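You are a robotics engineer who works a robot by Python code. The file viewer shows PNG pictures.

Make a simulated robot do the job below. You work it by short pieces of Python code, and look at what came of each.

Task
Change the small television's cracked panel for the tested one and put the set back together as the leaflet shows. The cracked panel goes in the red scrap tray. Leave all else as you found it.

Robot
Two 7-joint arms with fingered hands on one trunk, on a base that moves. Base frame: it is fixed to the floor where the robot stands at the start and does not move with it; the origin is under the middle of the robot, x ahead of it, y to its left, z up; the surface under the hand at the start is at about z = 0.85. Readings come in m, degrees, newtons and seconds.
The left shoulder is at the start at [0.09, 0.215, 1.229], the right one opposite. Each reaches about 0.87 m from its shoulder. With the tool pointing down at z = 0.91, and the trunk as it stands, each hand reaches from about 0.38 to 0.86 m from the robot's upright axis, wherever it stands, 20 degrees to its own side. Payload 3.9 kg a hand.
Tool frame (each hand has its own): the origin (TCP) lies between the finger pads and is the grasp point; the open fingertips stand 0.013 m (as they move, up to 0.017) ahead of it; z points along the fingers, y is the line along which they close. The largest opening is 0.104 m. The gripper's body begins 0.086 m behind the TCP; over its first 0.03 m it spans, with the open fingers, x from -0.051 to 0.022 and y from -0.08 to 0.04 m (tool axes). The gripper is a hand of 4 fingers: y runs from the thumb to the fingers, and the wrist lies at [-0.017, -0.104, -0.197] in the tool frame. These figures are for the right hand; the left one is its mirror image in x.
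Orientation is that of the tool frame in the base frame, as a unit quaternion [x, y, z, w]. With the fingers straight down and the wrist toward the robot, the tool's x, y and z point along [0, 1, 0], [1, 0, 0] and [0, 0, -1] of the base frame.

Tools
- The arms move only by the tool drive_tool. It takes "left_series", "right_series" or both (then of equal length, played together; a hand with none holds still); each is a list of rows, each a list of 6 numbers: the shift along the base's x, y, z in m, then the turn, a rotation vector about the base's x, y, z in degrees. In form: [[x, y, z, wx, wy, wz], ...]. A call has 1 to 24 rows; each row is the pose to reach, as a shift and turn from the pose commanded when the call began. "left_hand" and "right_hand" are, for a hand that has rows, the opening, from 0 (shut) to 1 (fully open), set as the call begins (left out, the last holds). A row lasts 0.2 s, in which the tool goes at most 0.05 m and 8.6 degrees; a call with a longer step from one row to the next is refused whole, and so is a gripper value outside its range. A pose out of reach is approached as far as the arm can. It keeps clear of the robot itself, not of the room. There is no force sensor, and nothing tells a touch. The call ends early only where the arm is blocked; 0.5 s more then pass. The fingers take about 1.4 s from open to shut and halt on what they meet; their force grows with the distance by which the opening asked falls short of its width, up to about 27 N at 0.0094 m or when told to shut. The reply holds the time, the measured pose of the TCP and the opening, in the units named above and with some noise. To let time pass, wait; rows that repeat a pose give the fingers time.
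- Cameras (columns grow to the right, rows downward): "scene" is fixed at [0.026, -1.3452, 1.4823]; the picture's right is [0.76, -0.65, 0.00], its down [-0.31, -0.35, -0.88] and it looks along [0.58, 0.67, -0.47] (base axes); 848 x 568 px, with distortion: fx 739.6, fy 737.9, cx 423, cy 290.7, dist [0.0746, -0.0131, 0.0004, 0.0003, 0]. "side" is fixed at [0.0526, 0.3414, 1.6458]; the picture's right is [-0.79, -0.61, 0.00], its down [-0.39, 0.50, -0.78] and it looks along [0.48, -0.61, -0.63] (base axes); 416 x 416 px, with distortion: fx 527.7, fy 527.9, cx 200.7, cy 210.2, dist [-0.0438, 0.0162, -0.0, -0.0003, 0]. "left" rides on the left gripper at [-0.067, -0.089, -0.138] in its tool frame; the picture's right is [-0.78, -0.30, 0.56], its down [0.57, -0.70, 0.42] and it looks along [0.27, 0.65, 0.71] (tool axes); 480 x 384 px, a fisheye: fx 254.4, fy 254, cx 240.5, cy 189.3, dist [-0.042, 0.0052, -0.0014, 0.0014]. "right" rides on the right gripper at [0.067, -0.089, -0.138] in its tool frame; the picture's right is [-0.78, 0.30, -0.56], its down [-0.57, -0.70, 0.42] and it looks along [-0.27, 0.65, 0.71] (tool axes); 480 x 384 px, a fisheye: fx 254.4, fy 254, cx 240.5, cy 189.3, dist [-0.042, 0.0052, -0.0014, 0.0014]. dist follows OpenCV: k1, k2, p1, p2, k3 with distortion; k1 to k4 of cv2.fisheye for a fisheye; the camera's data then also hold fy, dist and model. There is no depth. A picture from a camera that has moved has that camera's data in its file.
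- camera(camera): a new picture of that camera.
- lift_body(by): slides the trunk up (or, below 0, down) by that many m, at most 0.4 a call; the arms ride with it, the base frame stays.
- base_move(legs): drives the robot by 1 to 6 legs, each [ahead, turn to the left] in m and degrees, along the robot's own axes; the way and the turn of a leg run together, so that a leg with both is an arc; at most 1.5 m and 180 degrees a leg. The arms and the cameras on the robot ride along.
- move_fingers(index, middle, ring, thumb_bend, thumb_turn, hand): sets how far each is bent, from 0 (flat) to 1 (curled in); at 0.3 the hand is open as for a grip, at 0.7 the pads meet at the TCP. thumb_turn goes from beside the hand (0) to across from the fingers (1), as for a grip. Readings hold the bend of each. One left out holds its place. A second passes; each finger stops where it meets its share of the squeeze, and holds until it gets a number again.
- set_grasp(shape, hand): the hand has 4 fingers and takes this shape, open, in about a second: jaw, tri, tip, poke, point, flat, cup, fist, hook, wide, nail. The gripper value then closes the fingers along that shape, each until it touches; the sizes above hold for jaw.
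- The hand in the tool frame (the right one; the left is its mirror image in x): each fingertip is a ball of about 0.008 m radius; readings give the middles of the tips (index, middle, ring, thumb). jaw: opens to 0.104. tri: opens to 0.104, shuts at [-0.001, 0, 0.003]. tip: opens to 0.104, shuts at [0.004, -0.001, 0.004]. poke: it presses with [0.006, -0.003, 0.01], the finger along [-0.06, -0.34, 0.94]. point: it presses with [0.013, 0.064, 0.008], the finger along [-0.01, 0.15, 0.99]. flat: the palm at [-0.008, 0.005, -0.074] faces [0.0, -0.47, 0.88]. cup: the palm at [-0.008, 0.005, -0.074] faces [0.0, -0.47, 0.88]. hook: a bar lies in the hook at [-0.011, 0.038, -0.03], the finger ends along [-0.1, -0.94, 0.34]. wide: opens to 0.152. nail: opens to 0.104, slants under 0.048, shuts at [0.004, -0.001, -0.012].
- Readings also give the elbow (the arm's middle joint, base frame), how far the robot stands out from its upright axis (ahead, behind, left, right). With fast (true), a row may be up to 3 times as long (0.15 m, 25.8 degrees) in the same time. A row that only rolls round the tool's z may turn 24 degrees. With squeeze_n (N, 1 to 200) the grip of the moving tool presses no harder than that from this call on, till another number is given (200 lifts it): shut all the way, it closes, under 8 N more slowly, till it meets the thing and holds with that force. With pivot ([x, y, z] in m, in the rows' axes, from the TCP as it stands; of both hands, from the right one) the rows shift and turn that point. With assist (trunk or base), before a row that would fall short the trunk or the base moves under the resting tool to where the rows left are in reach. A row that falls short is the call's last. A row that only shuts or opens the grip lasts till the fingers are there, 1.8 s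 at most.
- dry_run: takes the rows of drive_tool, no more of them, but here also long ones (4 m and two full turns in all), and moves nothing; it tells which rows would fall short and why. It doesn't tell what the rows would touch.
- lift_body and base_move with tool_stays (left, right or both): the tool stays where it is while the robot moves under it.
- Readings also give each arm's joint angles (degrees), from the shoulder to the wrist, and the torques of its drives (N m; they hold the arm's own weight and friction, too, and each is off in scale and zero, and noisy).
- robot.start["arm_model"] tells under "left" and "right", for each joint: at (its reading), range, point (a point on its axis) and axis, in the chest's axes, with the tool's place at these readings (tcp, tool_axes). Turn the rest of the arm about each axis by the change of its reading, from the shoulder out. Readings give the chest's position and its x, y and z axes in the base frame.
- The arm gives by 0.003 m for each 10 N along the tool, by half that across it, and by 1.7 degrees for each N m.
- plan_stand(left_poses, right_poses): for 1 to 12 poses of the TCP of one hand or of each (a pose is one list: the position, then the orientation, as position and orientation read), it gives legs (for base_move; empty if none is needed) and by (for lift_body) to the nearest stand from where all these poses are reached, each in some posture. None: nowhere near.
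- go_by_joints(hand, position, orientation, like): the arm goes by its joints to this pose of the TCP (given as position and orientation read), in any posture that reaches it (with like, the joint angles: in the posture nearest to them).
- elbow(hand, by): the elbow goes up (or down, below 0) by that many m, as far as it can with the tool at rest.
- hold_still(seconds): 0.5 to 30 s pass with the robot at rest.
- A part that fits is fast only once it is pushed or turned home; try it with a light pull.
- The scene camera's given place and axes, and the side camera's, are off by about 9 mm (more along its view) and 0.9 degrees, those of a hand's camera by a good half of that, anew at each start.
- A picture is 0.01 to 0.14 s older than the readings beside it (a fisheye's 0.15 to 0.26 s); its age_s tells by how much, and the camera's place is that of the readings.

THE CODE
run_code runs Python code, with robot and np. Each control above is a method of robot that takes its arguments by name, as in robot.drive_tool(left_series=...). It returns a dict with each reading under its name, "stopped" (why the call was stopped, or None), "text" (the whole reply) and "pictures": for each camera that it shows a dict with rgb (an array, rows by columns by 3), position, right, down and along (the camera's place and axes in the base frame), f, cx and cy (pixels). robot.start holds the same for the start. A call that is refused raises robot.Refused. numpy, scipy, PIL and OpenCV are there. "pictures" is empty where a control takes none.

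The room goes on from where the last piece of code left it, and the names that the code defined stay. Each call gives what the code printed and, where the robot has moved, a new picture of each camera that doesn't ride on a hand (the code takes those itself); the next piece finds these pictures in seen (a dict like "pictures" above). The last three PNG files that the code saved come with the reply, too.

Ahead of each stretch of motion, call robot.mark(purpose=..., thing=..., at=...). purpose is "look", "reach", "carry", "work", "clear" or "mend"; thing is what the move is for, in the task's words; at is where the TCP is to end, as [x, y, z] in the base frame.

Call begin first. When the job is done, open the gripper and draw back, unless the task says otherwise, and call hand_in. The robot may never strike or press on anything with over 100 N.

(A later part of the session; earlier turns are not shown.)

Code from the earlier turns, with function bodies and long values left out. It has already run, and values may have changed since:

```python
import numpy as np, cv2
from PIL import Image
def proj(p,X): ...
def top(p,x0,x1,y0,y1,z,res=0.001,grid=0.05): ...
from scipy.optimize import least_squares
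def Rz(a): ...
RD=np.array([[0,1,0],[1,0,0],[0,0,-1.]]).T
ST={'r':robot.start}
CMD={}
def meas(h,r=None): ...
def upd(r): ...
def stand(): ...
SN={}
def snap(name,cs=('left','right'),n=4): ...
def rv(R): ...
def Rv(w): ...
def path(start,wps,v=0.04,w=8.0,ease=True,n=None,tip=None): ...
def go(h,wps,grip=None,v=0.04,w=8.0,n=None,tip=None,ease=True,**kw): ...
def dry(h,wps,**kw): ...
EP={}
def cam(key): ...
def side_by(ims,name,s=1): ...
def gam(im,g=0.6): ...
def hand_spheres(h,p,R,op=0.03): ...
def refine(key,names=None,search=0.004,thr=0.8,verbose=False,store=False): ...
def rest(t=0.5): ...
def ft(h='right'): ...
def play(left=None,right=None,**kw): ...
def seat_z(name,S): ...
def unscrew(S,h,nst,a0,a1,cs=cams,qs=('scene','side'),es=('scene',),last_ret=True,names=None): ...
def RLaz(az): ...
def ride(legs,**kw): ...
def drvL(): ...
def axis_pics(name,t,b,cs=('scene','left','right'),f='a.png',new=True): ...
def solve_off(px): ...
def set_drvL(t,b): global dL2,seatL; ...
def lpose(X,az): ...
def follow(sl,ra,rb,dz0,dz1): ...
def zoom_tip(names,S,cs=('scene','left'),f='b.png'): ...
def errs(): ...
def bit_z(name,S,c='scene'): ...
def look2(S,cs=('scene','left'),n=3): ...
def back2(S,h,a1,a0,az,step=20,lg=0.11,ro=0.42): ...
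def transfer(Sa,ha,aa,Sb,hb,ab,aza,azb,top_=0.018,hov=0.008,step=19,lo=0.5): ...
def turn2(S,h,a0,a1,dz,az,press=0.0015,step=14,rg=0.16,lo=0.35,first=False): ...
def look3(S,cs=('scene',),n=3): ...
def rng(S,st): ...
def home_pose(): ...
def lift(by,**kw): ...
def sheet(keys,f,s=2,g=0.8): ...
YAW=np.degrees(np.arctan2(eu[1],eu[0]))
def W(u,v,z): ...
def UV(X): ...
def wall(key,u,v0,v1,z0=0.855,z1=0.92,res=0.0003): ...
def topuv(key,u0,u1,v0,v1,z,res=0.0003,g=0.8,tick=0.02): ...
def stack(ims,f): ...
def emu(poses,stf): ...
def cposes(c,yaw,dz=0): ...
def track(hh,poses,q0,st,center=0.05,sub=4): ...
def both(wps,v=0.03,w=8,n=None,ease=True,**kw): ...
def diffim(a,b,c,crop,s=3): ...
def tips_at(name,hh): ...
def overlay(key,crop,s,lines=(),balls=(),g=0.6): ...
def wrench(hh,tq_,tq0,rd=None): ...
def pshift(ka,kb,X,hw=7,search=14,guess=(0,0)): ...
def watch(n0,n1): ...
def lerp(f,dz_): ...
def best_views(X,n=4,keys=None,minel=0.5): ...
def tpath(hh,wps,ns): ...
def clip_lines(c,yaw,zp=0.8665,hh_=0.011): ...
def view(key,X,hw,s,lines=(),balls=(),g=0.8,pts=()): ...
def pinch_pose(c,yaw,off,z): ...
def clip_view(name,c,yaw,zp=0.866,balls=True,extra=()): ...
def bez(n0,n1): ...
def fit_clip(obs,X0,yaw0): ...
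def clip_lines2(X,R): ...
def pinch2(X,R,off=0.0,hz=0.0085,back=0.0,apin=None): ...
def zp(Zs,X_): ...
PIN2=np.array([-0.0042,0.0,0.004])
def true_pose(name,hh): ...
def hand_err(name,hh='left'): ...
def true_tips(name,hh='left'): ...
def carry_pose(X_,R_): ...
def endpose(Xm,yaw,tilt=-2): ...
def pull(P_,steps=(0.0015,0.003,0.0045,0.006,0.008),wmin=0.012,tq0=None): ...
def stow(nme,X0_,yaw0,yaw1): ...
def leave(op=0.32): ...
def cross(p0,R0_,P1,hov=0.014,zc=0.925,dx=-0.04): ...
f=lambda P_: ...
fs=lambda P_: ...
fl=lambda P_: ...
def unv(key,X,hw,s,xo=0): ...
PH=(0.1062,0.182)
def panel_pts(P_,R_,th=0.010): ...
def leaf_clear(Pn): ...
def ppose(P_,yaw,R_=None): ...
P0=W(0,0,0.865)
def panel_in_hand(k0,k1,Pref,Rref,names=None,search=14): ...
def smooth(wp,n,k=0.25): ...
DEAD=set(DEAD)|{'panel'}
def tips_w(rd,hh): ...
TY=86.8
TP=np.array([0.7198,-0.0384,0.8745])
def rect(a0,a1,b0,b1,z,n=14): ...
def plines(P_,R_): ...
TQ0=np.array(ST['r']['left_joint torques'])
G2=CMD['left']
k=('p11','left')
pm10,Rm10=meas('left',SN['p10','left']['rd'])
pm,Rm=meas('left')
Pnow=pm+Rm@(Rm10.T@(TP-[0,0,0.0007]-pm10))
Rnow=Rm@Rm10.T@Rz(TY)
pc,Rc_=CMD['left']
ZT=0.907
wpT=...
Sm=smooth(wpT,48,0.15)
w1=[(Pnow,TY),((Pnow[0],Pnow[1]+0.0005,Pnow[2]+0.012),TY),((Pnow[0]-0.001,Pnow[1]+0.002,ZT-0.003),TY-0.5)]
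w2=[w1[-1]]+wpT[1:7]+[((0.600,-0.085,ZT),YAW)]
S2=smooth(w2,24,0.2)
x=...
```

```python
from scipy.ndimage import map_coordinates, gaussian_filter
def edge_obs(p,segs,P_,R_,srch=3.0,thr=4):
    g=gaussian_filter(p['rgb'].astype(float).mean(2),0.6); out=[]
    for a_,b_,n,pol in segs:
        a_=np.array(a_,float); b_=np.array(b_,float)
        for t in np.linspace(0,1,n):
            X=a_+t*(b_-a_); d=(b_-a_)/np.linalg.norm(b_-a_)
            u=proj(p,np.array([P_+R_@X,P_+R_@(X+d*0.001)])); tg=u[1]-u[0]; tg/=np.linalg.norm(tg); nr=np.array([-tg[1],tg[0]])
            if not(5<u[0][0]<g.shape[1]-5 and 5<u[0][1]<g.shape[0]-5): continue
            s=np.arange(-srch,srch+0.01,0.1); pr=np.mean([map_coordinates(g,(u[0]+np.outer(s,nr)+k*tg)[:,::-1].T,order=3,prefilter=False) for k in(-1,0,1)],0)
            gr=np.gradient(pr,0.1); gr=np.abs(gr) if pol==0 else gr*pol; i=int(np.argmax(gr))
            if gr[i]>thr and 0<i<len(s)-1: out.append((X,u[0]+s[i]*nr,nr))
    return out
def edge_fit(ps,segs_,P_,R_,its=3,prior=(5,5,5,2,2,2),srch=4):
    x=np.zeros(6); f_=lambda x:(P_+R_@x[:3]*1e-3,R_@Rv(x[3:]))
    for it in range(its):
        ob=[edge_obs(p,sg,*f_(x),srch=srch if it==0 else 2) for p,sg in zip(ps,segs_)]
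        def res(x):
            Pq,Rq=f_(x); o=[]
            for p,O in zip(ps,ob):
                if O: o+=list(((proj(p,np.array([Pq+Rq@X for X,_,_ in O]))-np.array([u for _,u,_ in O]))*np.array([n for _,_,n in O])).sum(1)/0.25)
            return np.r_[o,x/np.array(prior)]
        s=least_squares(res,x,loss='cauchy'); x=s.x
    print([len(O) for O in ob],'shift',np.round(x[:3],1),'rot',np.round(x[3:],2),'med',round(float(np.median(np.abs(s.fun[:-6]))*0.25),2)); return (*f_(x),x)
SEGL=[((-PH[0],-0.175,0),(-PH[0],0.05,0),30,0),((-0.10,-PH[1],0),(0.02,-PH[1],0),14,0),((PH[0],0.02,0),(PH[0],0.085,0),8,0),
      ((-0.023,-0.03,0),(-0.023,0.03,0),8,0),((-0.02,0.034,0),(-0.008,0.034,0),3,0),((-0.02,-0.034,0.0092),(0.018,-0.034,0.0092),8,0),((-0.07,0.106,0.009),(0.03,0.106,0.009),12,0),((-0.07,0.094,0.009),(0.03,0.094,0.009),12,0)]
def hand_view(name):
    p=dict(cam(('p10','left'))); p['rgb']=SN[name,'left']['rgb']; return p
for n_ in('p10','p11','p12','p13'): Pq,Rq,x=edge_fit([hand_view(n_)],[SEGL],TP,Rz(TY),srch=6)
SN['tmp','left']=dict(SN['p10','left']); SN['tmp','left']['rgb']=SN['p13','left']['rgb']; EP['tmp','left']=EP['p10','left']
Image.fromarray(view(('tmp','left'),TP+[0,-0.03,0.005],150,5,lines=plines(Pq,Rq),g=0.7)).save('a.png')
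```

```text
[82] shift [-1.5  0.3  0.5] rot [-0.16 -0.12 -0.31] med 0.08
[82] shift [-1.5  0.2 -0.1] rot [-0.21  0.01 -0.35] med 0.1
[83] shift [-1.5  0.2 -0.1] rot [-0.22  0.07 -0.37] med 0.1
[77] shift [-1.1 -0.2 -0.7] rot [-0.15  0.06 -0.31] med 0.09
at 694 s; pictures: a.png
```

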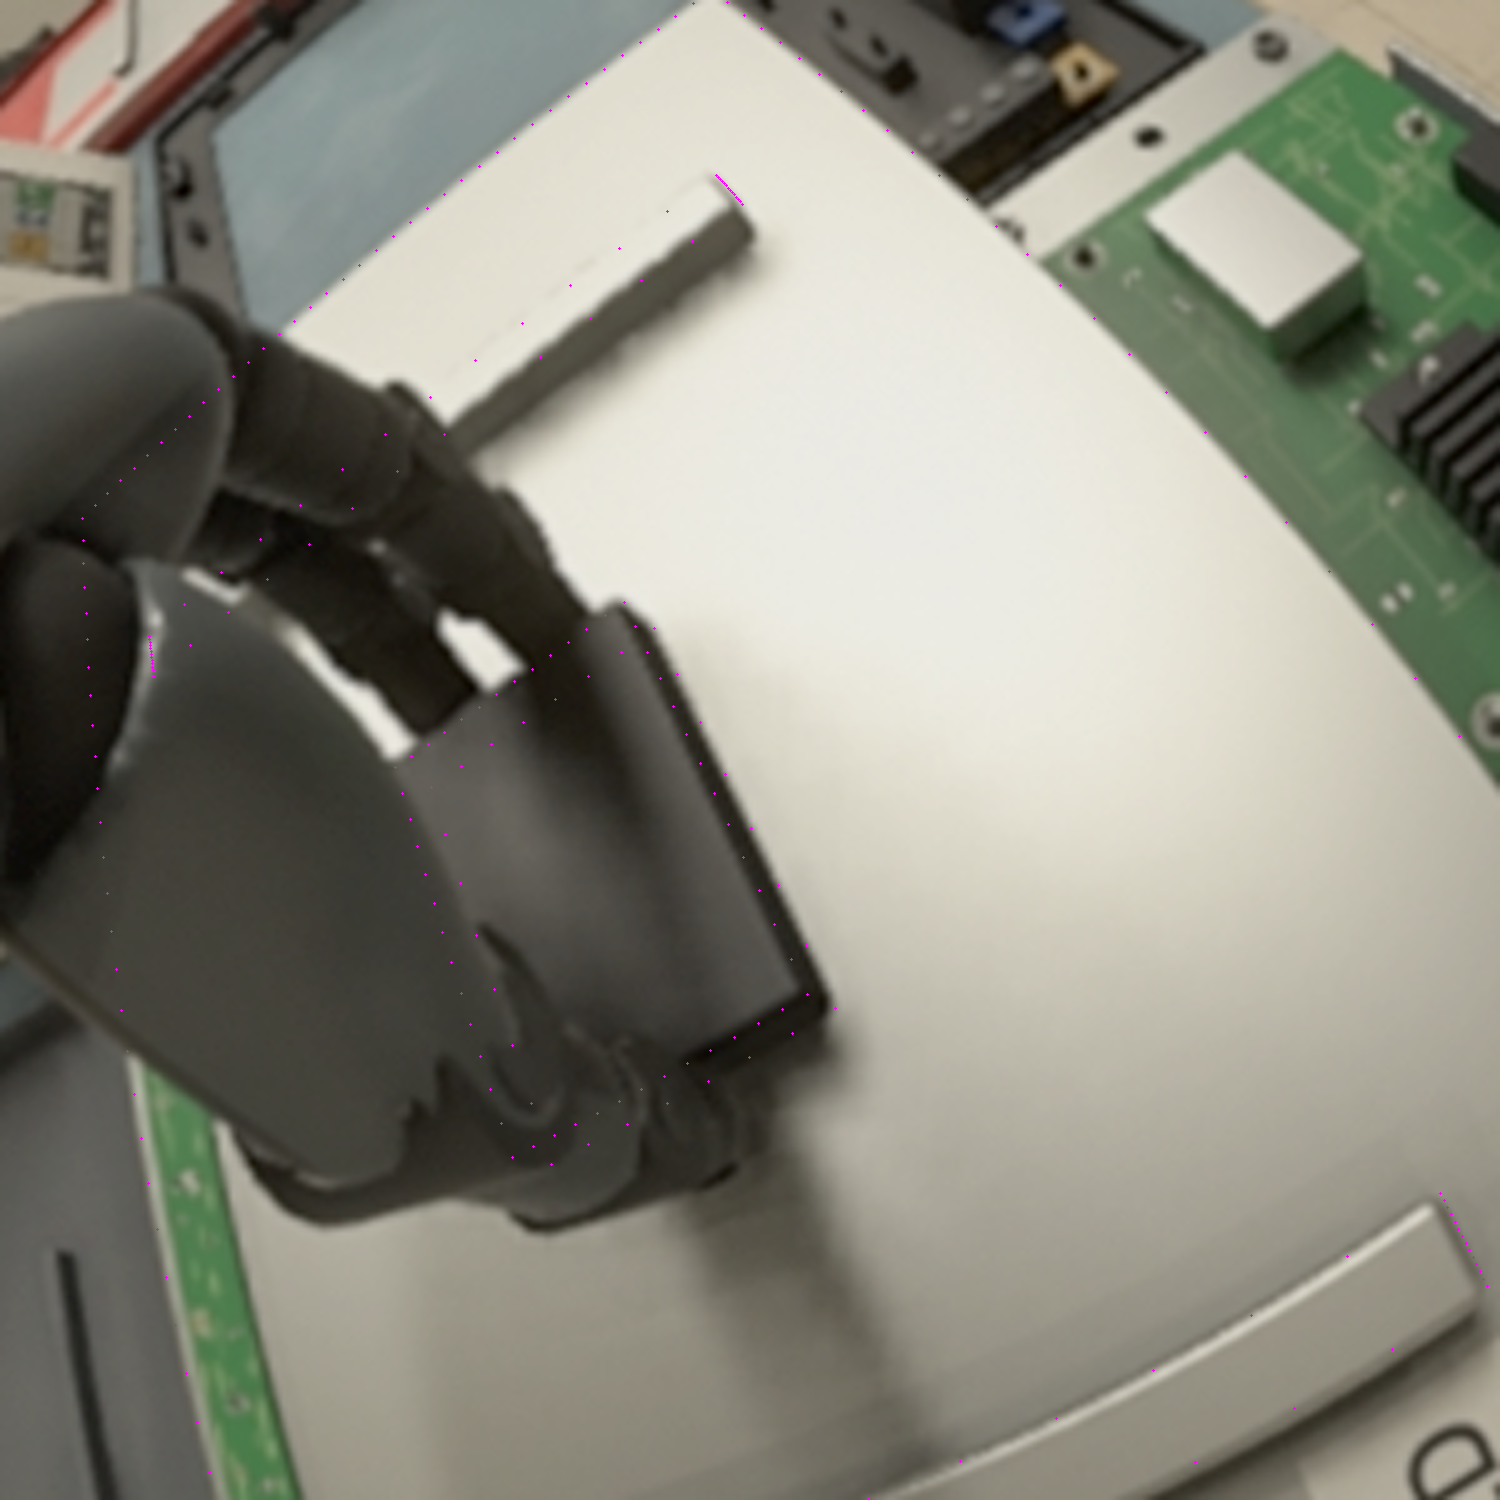

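```python
DEAD=set(DEAD)|{'tested'}
p10,R10=true_pose('p10','left'); PGp=R10.T@(Pq-p10); PGR=R10.T@Rq
pc,Rc_=CMD['left']; Pc=pc+Rc_@PGp; print(Pc,rv(Rc_@PGR))
def pp2(P_,R_): R=R_@PGR.T; return np.array(P_,float)-R@PGp,R
R_now=Rc_@PGR
w3=[(Pc,0),((0.596,-0.20,0.908),0.4),((0.588,-0.32,0.908),0.8),(P0+[0.003,0.012,0.042],1),(P0+[0,0.0005,0.034],1),(P0+[0,0.0005,0.022],1)]
d_=rv(Rz(YAW)@R_now.T)
S3=[pp2(p_,Rv(f_*d_)@R_now) for p_,f_ in smooth(w3,20,0.3)]
print([np.round((p_+R_@PGp-P0)*1e3).tolist() for p_,R_ in S3[-8:]])
r=play(left=S3,quiet=True); rest(); errs(); ft('left')
snap('p14',cs=('left','right','side','scene'),n=3)
edge_fit([hand_view('p14')],[SEGL],TP,Rz(TY),srch=6)
for h_ in('left','right'): refine(('p14',h_),verbose=True)
side_by([gam(cam(k)['rgb'],0.6) for k in(('p14','left'),('p14','right'))],'b.png',2)
```

```text
[ 0.59918567 -0.08442706  0.91134912] [ 0.02409332 -0.07913369 -1.95980306]
[[18.0, 86.0, 43.0], [14.0, 62.0, 43.0], [9.0, 39.0, 43.0], [5.0, 19.0, 42.0], [1.0, 3.0, 38.0], [0.0, 1.0, 29.0], [0.0, 1.0, 23.0], [0.0, 1.0, 22.0]]
left err [ 0.3  0.8 -0.2] rot [ 0.  -0.1 -0.1] w 0.0577  right err [-1.5  1.1 -0.4] rot [-0.1 -0.2 -0.3] w 0.0517  
[[-11.0, 40.8, 4.2], [10.7, 40.9, 5.2], [31.0, -3.7, -63.6], [-1.5, -40.1, 3.4]] [0.45, 0.45, 1.0, 0.53, 0.99] 0.0577
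[85] shift [-1.9 -0.  -1.1] rot [0.43 2.24 0.45] med 0.09
('p14', 'left') 2 [-1.2 -1.7 -0.3] [-0.01  0.03 -0.  ] med 0.12
('p14', 'right') 3 [-0.6  0.1 -0.3] [ 0.02  0.06 -0.09] med 0.12
at 699 s; pictures: scene, side, b.png
```

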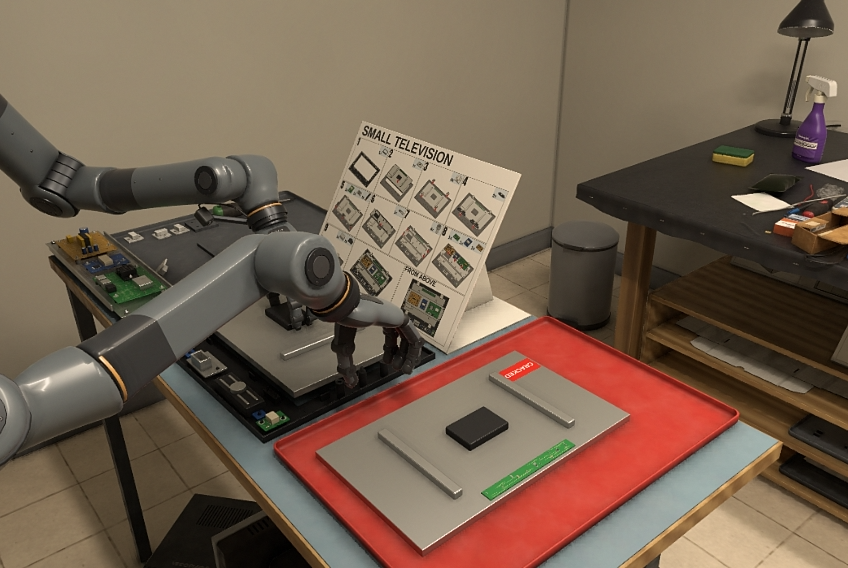

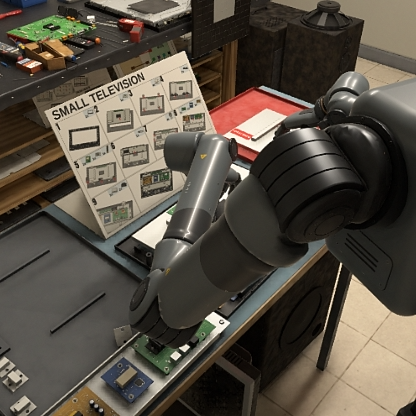

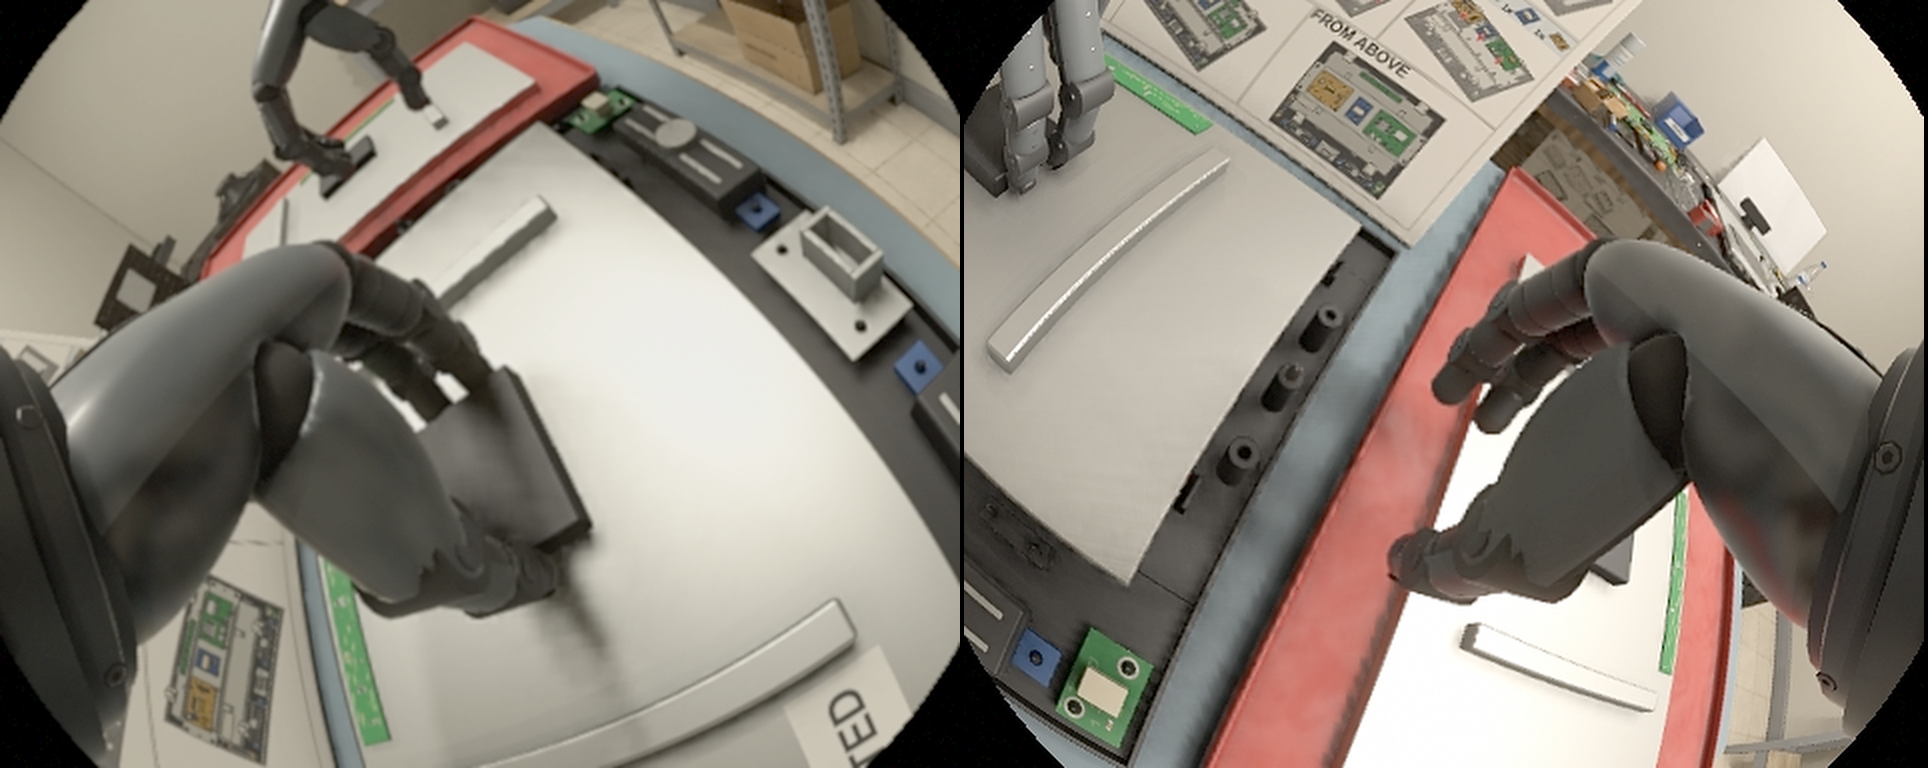

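```python
SEGR=[((-PH[0],-0.178,0),(-PH[0],-0.11,0),14,0),((-0.10,-PH[1],0),(0.10,-PH[1],0),30,0),((PH[0],-0.175,0),(PH[0],-0.06,0),14,0),((-0.07,-0.106,0),(0.06,-0.106,0),10,0)]
Pq,Rq,x=edge_fit([hand_view('p14')],[SEGL],TP,Rz(TY),srch=6)
PGp=R10.T@(Pq-p10); PGR=R10.T@Rq
pt,Rt=true_pose('p14','left'); Pw=pt+Rt@PGp; Rw=Rt@PGR; print('from left',UV(Pw),rv(Rz(-YAW)@Rw))
Pw2,Rw2,x=edge_fit([cam(('p14','left')),cam(('p14','right'))],[SEGL,SEGR],Pw,Rw,prior=(2,2,2,.5,.5,.5),srch=3); print('both',UV(Pw2),rv(Rz(-YAW)@Rw2))
Pw3,Rw3,x=edge_fit([cam(('p14','right'))],[SEGR],Pw,Rw,prior=(2,2,1,.3,.3,.5),srch=3); print('right',UV(Pw3),rv(Rz(-YAW)@Rw3))
TVL=[(W(u_,v_,0.878)+0.006*np.array([np.cos(t),np.sin(t),0]),)*2+(1,) for u_,v_ in((-.04,-.1966),(.04,-.1966),(-.04,.1966),(.04,.1966)) for t in np.linspace(0,6.28,14)]
for u_ in(-.1162,.1162):
    for v_ in(-.135,.135): TVL+=[(W(*a_[:2],a_[2]),W(*b_[:2],b_[2]),n) for a_,b_,n in rect(u_-0.005,u_+0.005,v_-0.016,v_+0.016,0.864,6)]
side_by([view(('p14','right'),W(-0.02,-0.17,0.88),110,4,lines=plines(Pw2,Rw2)+TVL,g=0.5),view(('p14','scene'),W(-0.06,-0.14,0.875),55,8,lines=plines(Pw2,Rw2)+TVL,g=0.5)],'a.png')
```

```text
[85] shift [-1.9 -0.  -1.1] rot [0.43 2.24 0.45] med 0.09
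from left [-1.700e-03 -2.000e-04  8.861e-01] [0.60206756 2.10133141 0.64254585]
[86, 67] shift [ 0.1  0.1 -0.3] rot [-0.03 -0.16 -0.21] med 0.11
both [-1.600e-03 -1.000e-04  8.858e-01] [0.57251188 1.94179507 0.43663776]
[67] shift [-0.4  0.1 -0.4] rot [-0.05 -0.36 -0.16] med 0.09
right [-2.200e-03 -1.000e-04  8.857e-01] [0.55159904 1.74555459 0.47969521]
at 699 s; pictures: a.png
```

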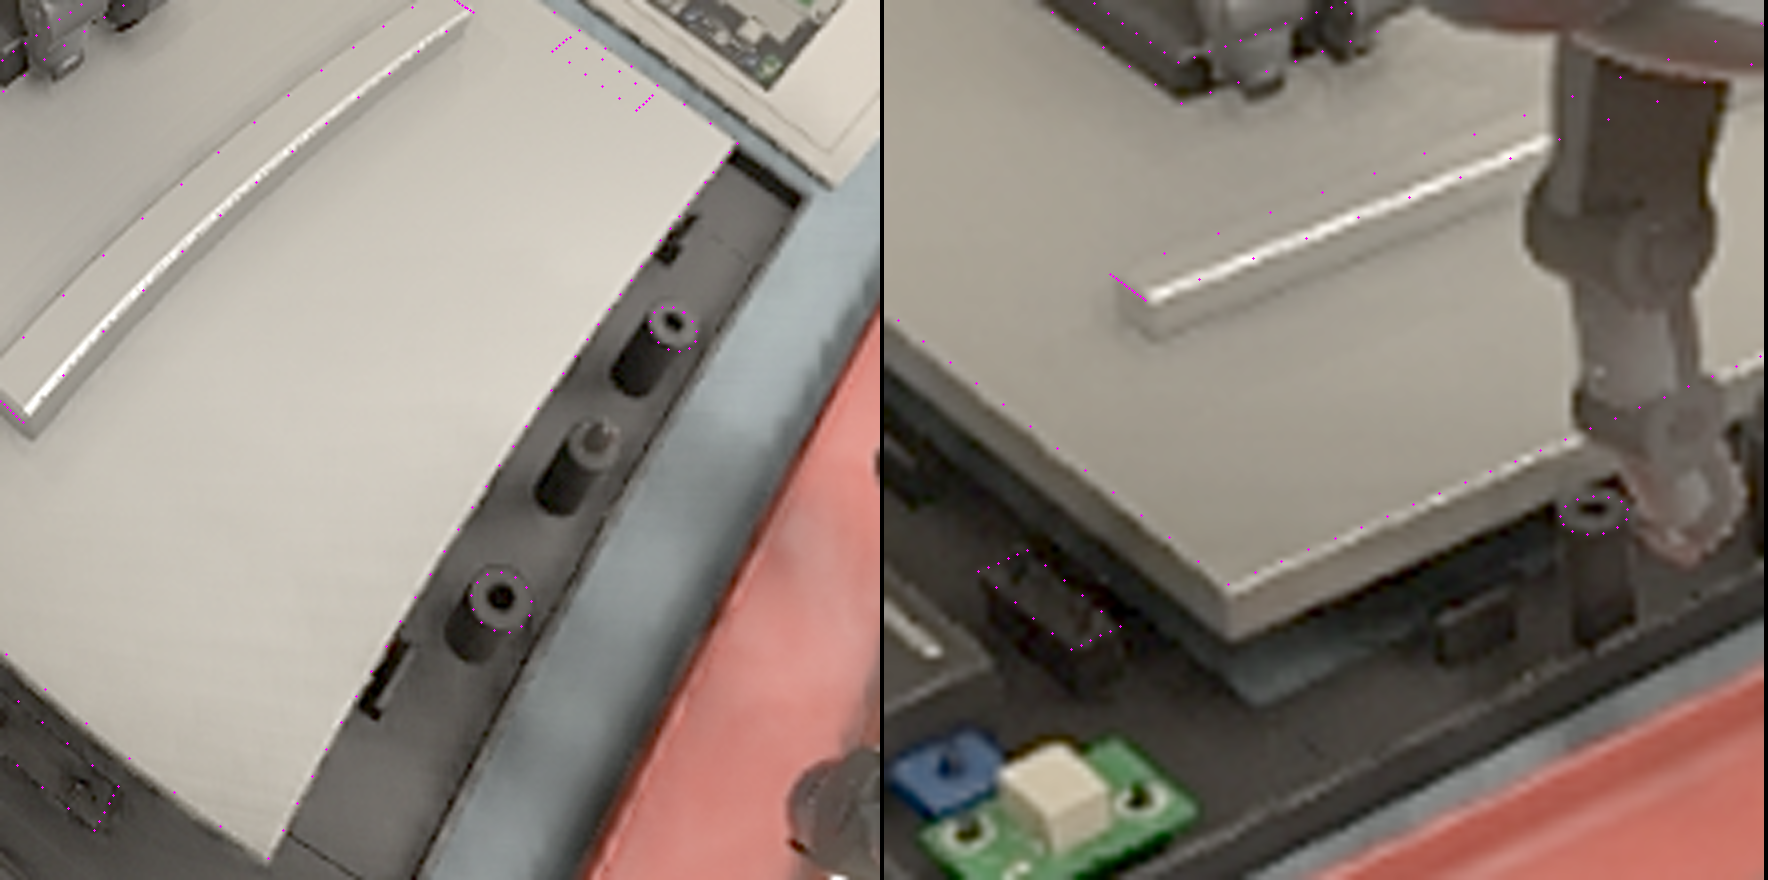

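```python
Pw_=(Pw2+Pw3)/2; Rw_=Rw2
pc,Rc_=CMD['left']; PGp=Rc_.T@(Pw_-pc); PGR=Rc_.T@Rw_
TQ1=np.array(ST['r']['left_joint torques'])
tgt=lambda z:pp2(W(0,0.0004,z),Rz(YAW))
S4=path(CMD['left'],[tgt(0.878)],n=3,ease=False,tip=PGp)+[tgt(z) for z in(0.874,0.870,0.867,0.8645,0.8625,0.861)]
r=play(left=S4,quiet=True); rest(); errs(); ft('left'); print(wrench('left',ST['r']['left_joint torques'],TQ1))
snap('p15',cs=('left','right','side','scene'),n=3)
for h_ in('left','right'): refine(('p15',h_),verbose=True)
Pw2,Rw2,x=edge_fit([cam(('p15','left')),cam(('p15','right'))],[SEGL,SEGR],W(0,0,0.865),Rz(YAW),prior=(2,2,2,.5,.5,.5),srch=4); print('both',UV(Pw2),rv(Rz(-YAW)@Rw2))
side_by([view(('p15','right'),W(-0.02,-0.17,0.87),110,4,lines=plines(P0,Rz(YAW))+TVL,g=0.5),view(('p15','scene'),W(-0.06,-0.14,0.87),55,8,lines=plines(P0,Rz(YAW))+TVL,g=0.5)],'a.png')
print([pshift(('k32','scene'),('p15','scene'),X,hw=5,search=4) for X in(W(-0.106,-0.182,0.862),W(-0.075,-0.10,0.87))],bez('p7','p15'))
```

```text
left err [0.2 1.3 2. ] rot [-0.2 -0.   0.2] w 0.0576  right err [-1.4  1.6 -0.6] rot [-0.1 -0.2 -0.3] w 0.0517  
[[-10.4, 40.5, 3.4], [11.4, 40.1, 4.4], [31.0, -3.7, -63.6], [0.9, -39.8, 3.3]] [0.45, 0.45, 1.0, 0.52, 1.0] 0.0576
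[-0.1 -0.3 -7.3]
('p15', 'left') 2 [-1.9 -1.4 -0.8] [0.03 0.02 0.01] med 0.2
('p15', 'right') 3 [-0.3 -0.1 -0.3] [ 0.    0.04 -0.04] med 0.12
[84, 68] shift [ 0.3  0.1 -0.8] rot [-0.24 -0.3  -0.05] med 0.11
both [3.000e-04 1.000e-04 8.642e-01] [-0.2432877  -0.29526851 -0.04835222]
[(array([ 0.15, -0.04]), 0.99), (array([0.33, 0.  ]), 0.98)] [[0.01, -0.0], [-0.01, 0.01], [-0.14, 0.06]]
at 702 s; pictures: scene, side, a.png
```

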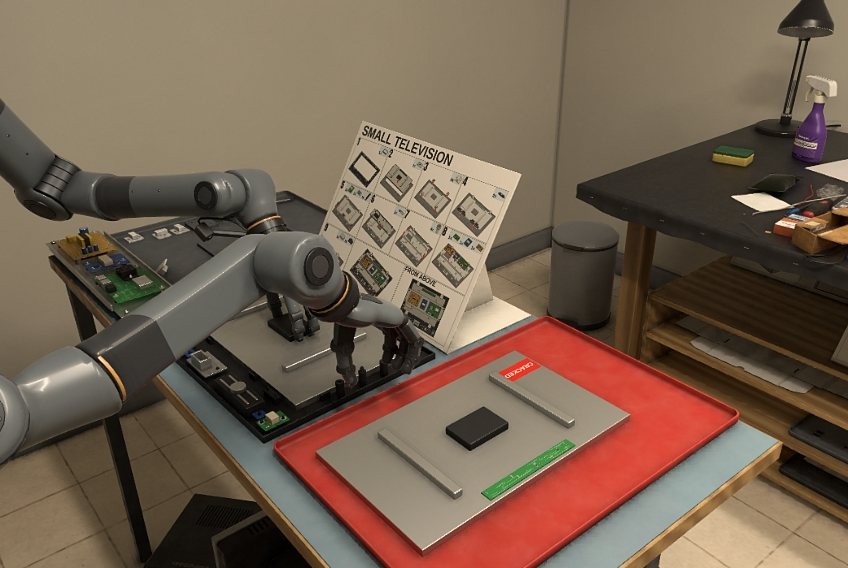

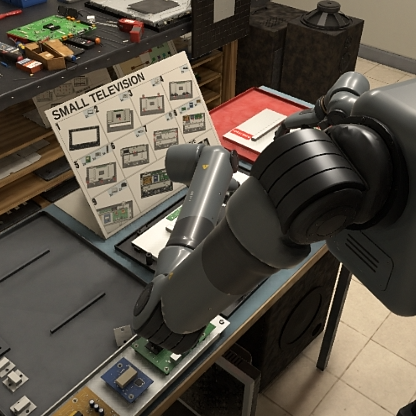

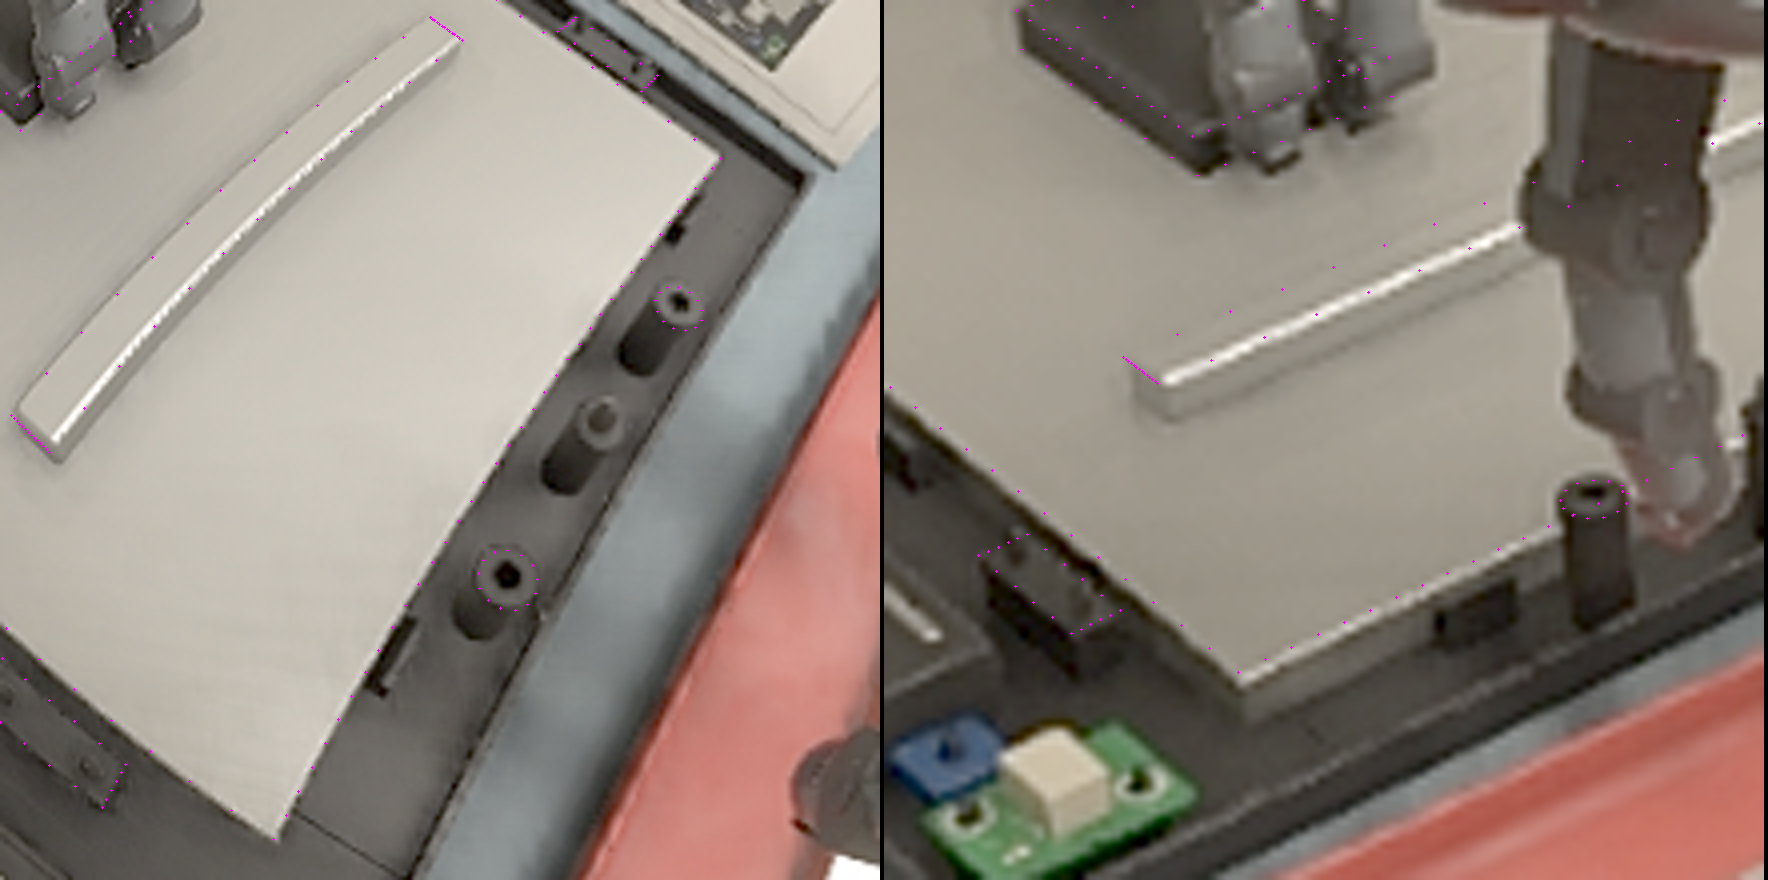

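```python
pc,Rc_=CMD['left']
robot.mark(purpose='work',thing='tested panel, press it into its seat',at=[float(v) for v in pc+[0,0,-0.004]])
r=play(left=[(pc+[0,0,z],Rc_) for z in(-0.002,-0.0045,-0.0045)],quiet=True); errs(); print(wrench('left',ST['r']['left_joint torques'],TQ1))
robot.mark(purpose='clear',thing='tested panel',at=[float(v) for v in pc+[0,0,0.05]])
r=play(left=[(pc+[0,0,z],Rc_) for z in(-0.001,0.001,0.003,0.012,0.03,0.05)],lh=0.74,quiet=True); errs(); ft('left')
snap('p16',cs=('left','right','side','scene'),n=4)
print([pshift(('k32','scene'),('p16','scene'),X,hw=5,search=4) for X in(W(-0.106,-0.182,0.862),W(-0.075,-0.10,0.87))],bez('p7','p16'))
# fallen clip
av=np.array([0.52,0.854,0]); av/=np.linalg.norm(av); hv=np.array([av[1],-av[0],0]); tl=np.radians(46.5)
bv=-hv*np.cos(tl)-np.array([0,0,np.sin(tl)]); zv=np.cross(av,bv); print(zv)
if zv[2]>0: bv_=-bv
else: bv_=bv
RC0=np.c_[av,bv_,np.cross(av,bv_)]; XC0=np.array([0.5165,-0.0404,0.8679])+0.002*RC0[:,2]; print(RC0,XC0)
print([pshift(('k32','side'),(n_,'side'),XC0,hw=6,search=4) for n_ in('p6','p16')], [pshift(('p7','scene'),(n_,'scene'),XC0,hw=6,search=4) for n_ in('p16',)])
def edgepose(Xm,az,lean):
    d=np.array([np.cos(np.radians(az)),np.sin(np.radians(az)),0])   # thumb -> index
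    R=Rv(lean*d)@Rz(az-10.5)@RD; return np.array(Xm)-R@PIN2,R
azc=np.degrees(np.arctan2(-av[1],-av[0]))
for az_ in(0,): 
    for ln in(20,-20): R=edgepose(XC0,azc,ln)[1]; print(ln,np.round(-R[:,2],2),np.round(R@[-0.0085,0.046,0],4),azc)
print(endpose([0,0,0],0)[1]@np.array([-0.008,0.038,0]))
```

```text
left err [0.  1.3 6.2] rot [-0.3 -0.2  0.4] w 0.0576  right err [-2.   1.6 -0.2] rot [-0.2 -0.3 -0.3] w 0.0517  
[ -1.5  -1.3 -14.7]
left err [-0.8 -1.7 -0.7] rot [-0.3 -0.  -0. ] w 0.0766  right err [-1.3  1.3 -0.6] rot [-0.1 -0.2 -0.3] w 0.0517  
[[-11.5, 46.1, 3.7], [11.4, 46.0, 3.5], [30.7, -7.3, -54.4], [-0.2, -47.0, 2.9]] [0.4, 0.4, 0.95, 0.41, 0.99] 0.0766
[(array([ 0.14, -0.05]), 0.98), (array([ 0.34, -0.02]), 0.98)] [[0.01, -0.0], [-0.01, 0.01], [0.15, 0.05]]
[-0.6195577   0.37724825  0.68835458]
[[ 0.52007386  0.5879383   0.6195577 ]
 [ 0.85412129 -0.35799522 -0.37724825]
 [ 0.          0.72537437 -0.68835458]] [ 0.51773912 -0.0411545   0.86652329]
[(array([-0.  ,  0.01]), 1.0), (array([-0.03, -0.07]), 0.86)] [(array([ 0.14, -0.31]), 0.82)]
20 [-0.29  0.18  0.94] [-0.0362 -0.0291 -0.0057] -121.33720572406915
-20 [ 0.29 -0.18  0.94] [-0.0362 -0.0291  0.0057] -121.33720572406915
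[ 0.03880465 -0.00060228  0.00135509]
at 704 s; pictures: scene, side
```

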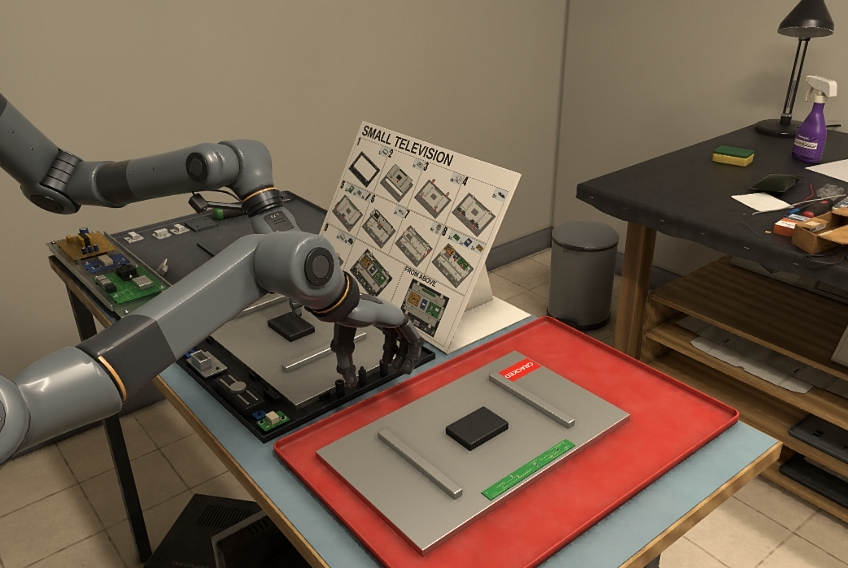

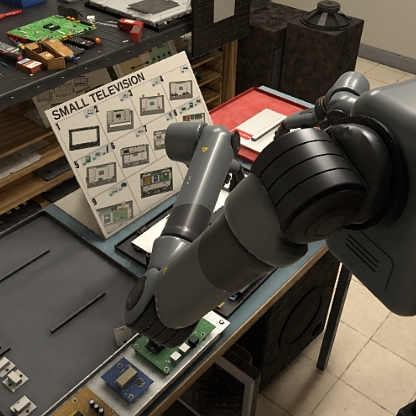

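```python
def edgepose(Xm,az,lean):
    d=np.array([np.cos(np.radians(az)),np.sin(np.radians(az)),0])
    R=Rv(lean*d)@Rz(az+10.5)@RD; return np.array(Xm)-R@PIN2,R
Xp=XC0+RC0@[0,0.008,0]; EPk=edgepose(Xp,azc,-33)
back=lambda P_,d:(P_[0]-P_[1][:,2]*d,P_[1])
XD=np.array([0.735,-0.035,0.8545])
wl=[edgepose([0.565,-0.2,0.95],-110,-12),back(EPk,0.06),back(EPk,0.022),EPk,edgepose(Xp+[0.008,0,0.03],azc,-33),edgepose([0.62,-0.04,0.91],-108,5),edgepose(XD+[-0.016,0,0.035],-95,50),edgepose(XD+[-0.022,0,0.009],-95,50)]
r=dry('left',wl)
for t_ in track('left',[CMD['left']]+wl,ST['r']['left_joint angles'],stand()): print(t_)
for w in wl:
    S_,rad=hand_spheres('left',*w); j=np.argsort(S_[3:,2]-rad[3:])[:3]+3; print([(int(i),np.round(S_[i,:2],3).tolist(),round(S_[i,2]-rad[i],3)) for i in j], round(leaf_clear(S_),3))
Image.fromarray(top(cam(('p16','side')),0.48,0.92,-0.18,0.2,0.8645,res=0.0006)).save('a.png')
```

```text
every row is in reach
left fingertips at the last pose, as now bent (base frame): [[0.71, -0.081, 0.864], [0.724, -0.078, 0.88], [0.691, -0.019, 0.924], [0.714, 0.012, 0.86]]
([17, 31, -32, 112, 49, -70, -23], np.float64(0.0), [0.39, -0.01, 1.07])
([2, 55, -9, 117, 89, -83, -42], np.float64(0.0), [0.37, 0.11, 1.13])
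([7, 66, -18, 96, 105, -100, -59], np.float64(0.0), [0.4, 0.13, 1.18])
([7, 70, -24, 96, 107, -93, -63], np.float64(0.0), [0.39, 0.13, 1.19])
([7, 71, -29, 95, 108, -89, -66], np.float64(0.0), [0.39, 0.14, 1.2])
([9, 75, -29, 97, 113, -90, -65], np.float64(0.0), [0.4, 0.14, 1.22])
([-18, 84, -4, 105, 118, -54, -83], np.float64(0.0), [0.34, 0.18, 1.27])
([-27, 55, 7, 105, 106, -25, -115], np.float64(0.0), [0.26, 0.16, 1.15])
([-25, 47, 9, 102, 102, -29, -118], np.float64(0.0), [0.24, 0.14, 1.12])
[(5, [0.605, -0.239], np.float64(0.963)), (4, [0.579, -0.249], np.float64(0.965)), (3, [0.558, -0.246], np.float64(0.97))] 0.175
[(5, [0.588, -0.11], np.float64(0.915)), (4, [0.561, -0.116], np.float64(0.926)), (3, [0.544, -0.11], np.float64(0.937))] 0.195
[(5, [0.571, -0.1], np.float64(0.884)), (4, [0.544, -0.105], np.float64(0.894)), (3, [0.527, -0.1], np.float64(0.905))] 0.199
[(5, [0.56, -0.093], np.float64(0.865)), (4, [0.533, -0.099], np.float64(0.875)), (3, [0.516, -0.093], np.float64(0.886))] 0.202
[(5, [0.568, -0.093], np.float64(0.895)), (4, [0.541, -0.099], np.float64(0.905)), (3, [0.524, -0.093], np.float64(0.916))] 0.209
[(3, [0.606, -0.083], np.float64(0.931)), (4, [0.626, -0.086], np.float64(0.933)), (7, [0.626, -0.002], np.float64(0.934))] 0.184
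[(7, [0.691, 0.006], np.float64(0.897)), (3, [0.691, -0.078], np.float64(0.9)), (15, [0.559, 0.062], np.float64(0.901))] 0.15
[(7, [0.685, 0.006], np.float64(0.871)), (3, [0.685, -0.078], np.float64(0.874)), (15, [0.553, 0.062], np.float64(0.875))] 0.146
at 704 s; pictures: scene, side, a.png
```

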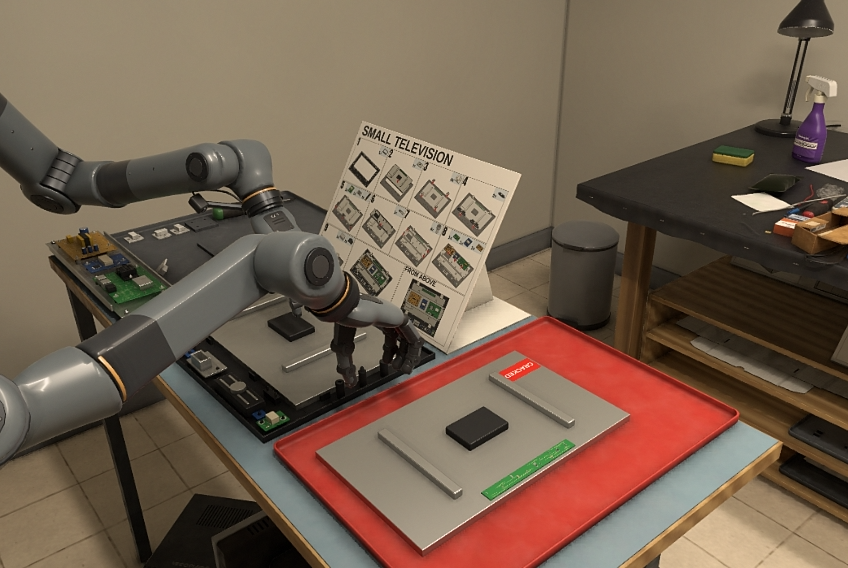

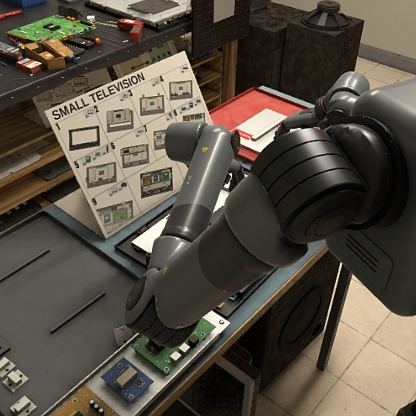

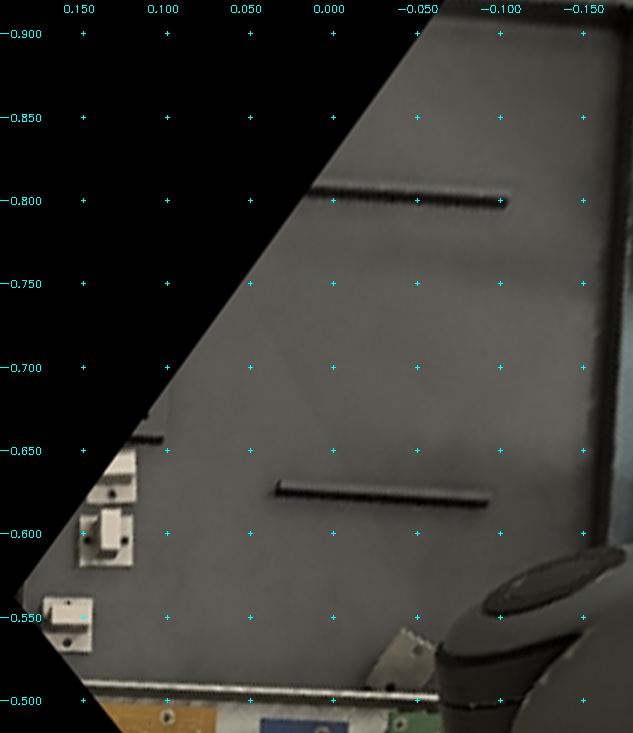

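```python
EPk=edgepose(Xp,azc,-28)
robot.mark(purpose='mend',thing='fallen panel clip',at=[float(v) for v in EPk[0]])
upd(robot.set_grasp(shape='tip',hand='left'))
r=go('left',[edgepose([0.565,-0.2,0.945],-110,-12),back(EPk,0.065),back(EPk,0.035),back(EPk,0.020)],grip=0.37,v=0.036,w=7,tip=PIN2,quiet=True); rest(); errs(); ft('left')
snap('f1',cs=('left','side','scene'),n=5); k=('f1','left'); refine(k,verbose=True); print(hand_err('f1'))
def clip_all(X,R):
    L=clip_lines2(X,R); L+=[(X+R@a_,X+R@b_,n) for a_,b_,n in rect(-.015,.015,-.016,.016,-0.002,9)]; return L
T_=true_tips('f1')
side_by([view(k,XC0+[0,0,0.008],50,9,lines=clip_all(XC0,RC0),balls=T_[[0,3]],g=0.55),view(('f1','scene'),XC0+[0,0,0.012],28,16,lines=clip_all(XC0,RC0),balls=T_[[0,3]],g=0.55)],'a.png')
side_by([gam(cam(k)['rgb'],0.6)],'b.png',2)
```

```text
left err [-1.8  0.3 -1.4] rot [-0.3  0.2  0. ] w 0.0361  right err [-1.1  1.5 -0.6] rot [-0.1 -0.2 -0.3] w 0.0517  
[[-8.3, 25.8, 3.9], [11.1, -4.0, -45.9], [30.7, -7.3, -54.4], [0.6, -28.3, 3.0]] [0.55, 0.93, 0.95, 0.57, 1.0] 0.0361
('f1', 'left') few 0
[-0.0017787   0.0003209  -0.00137827]
at 709 s; pictures: scene, side, a.png, b.png
```

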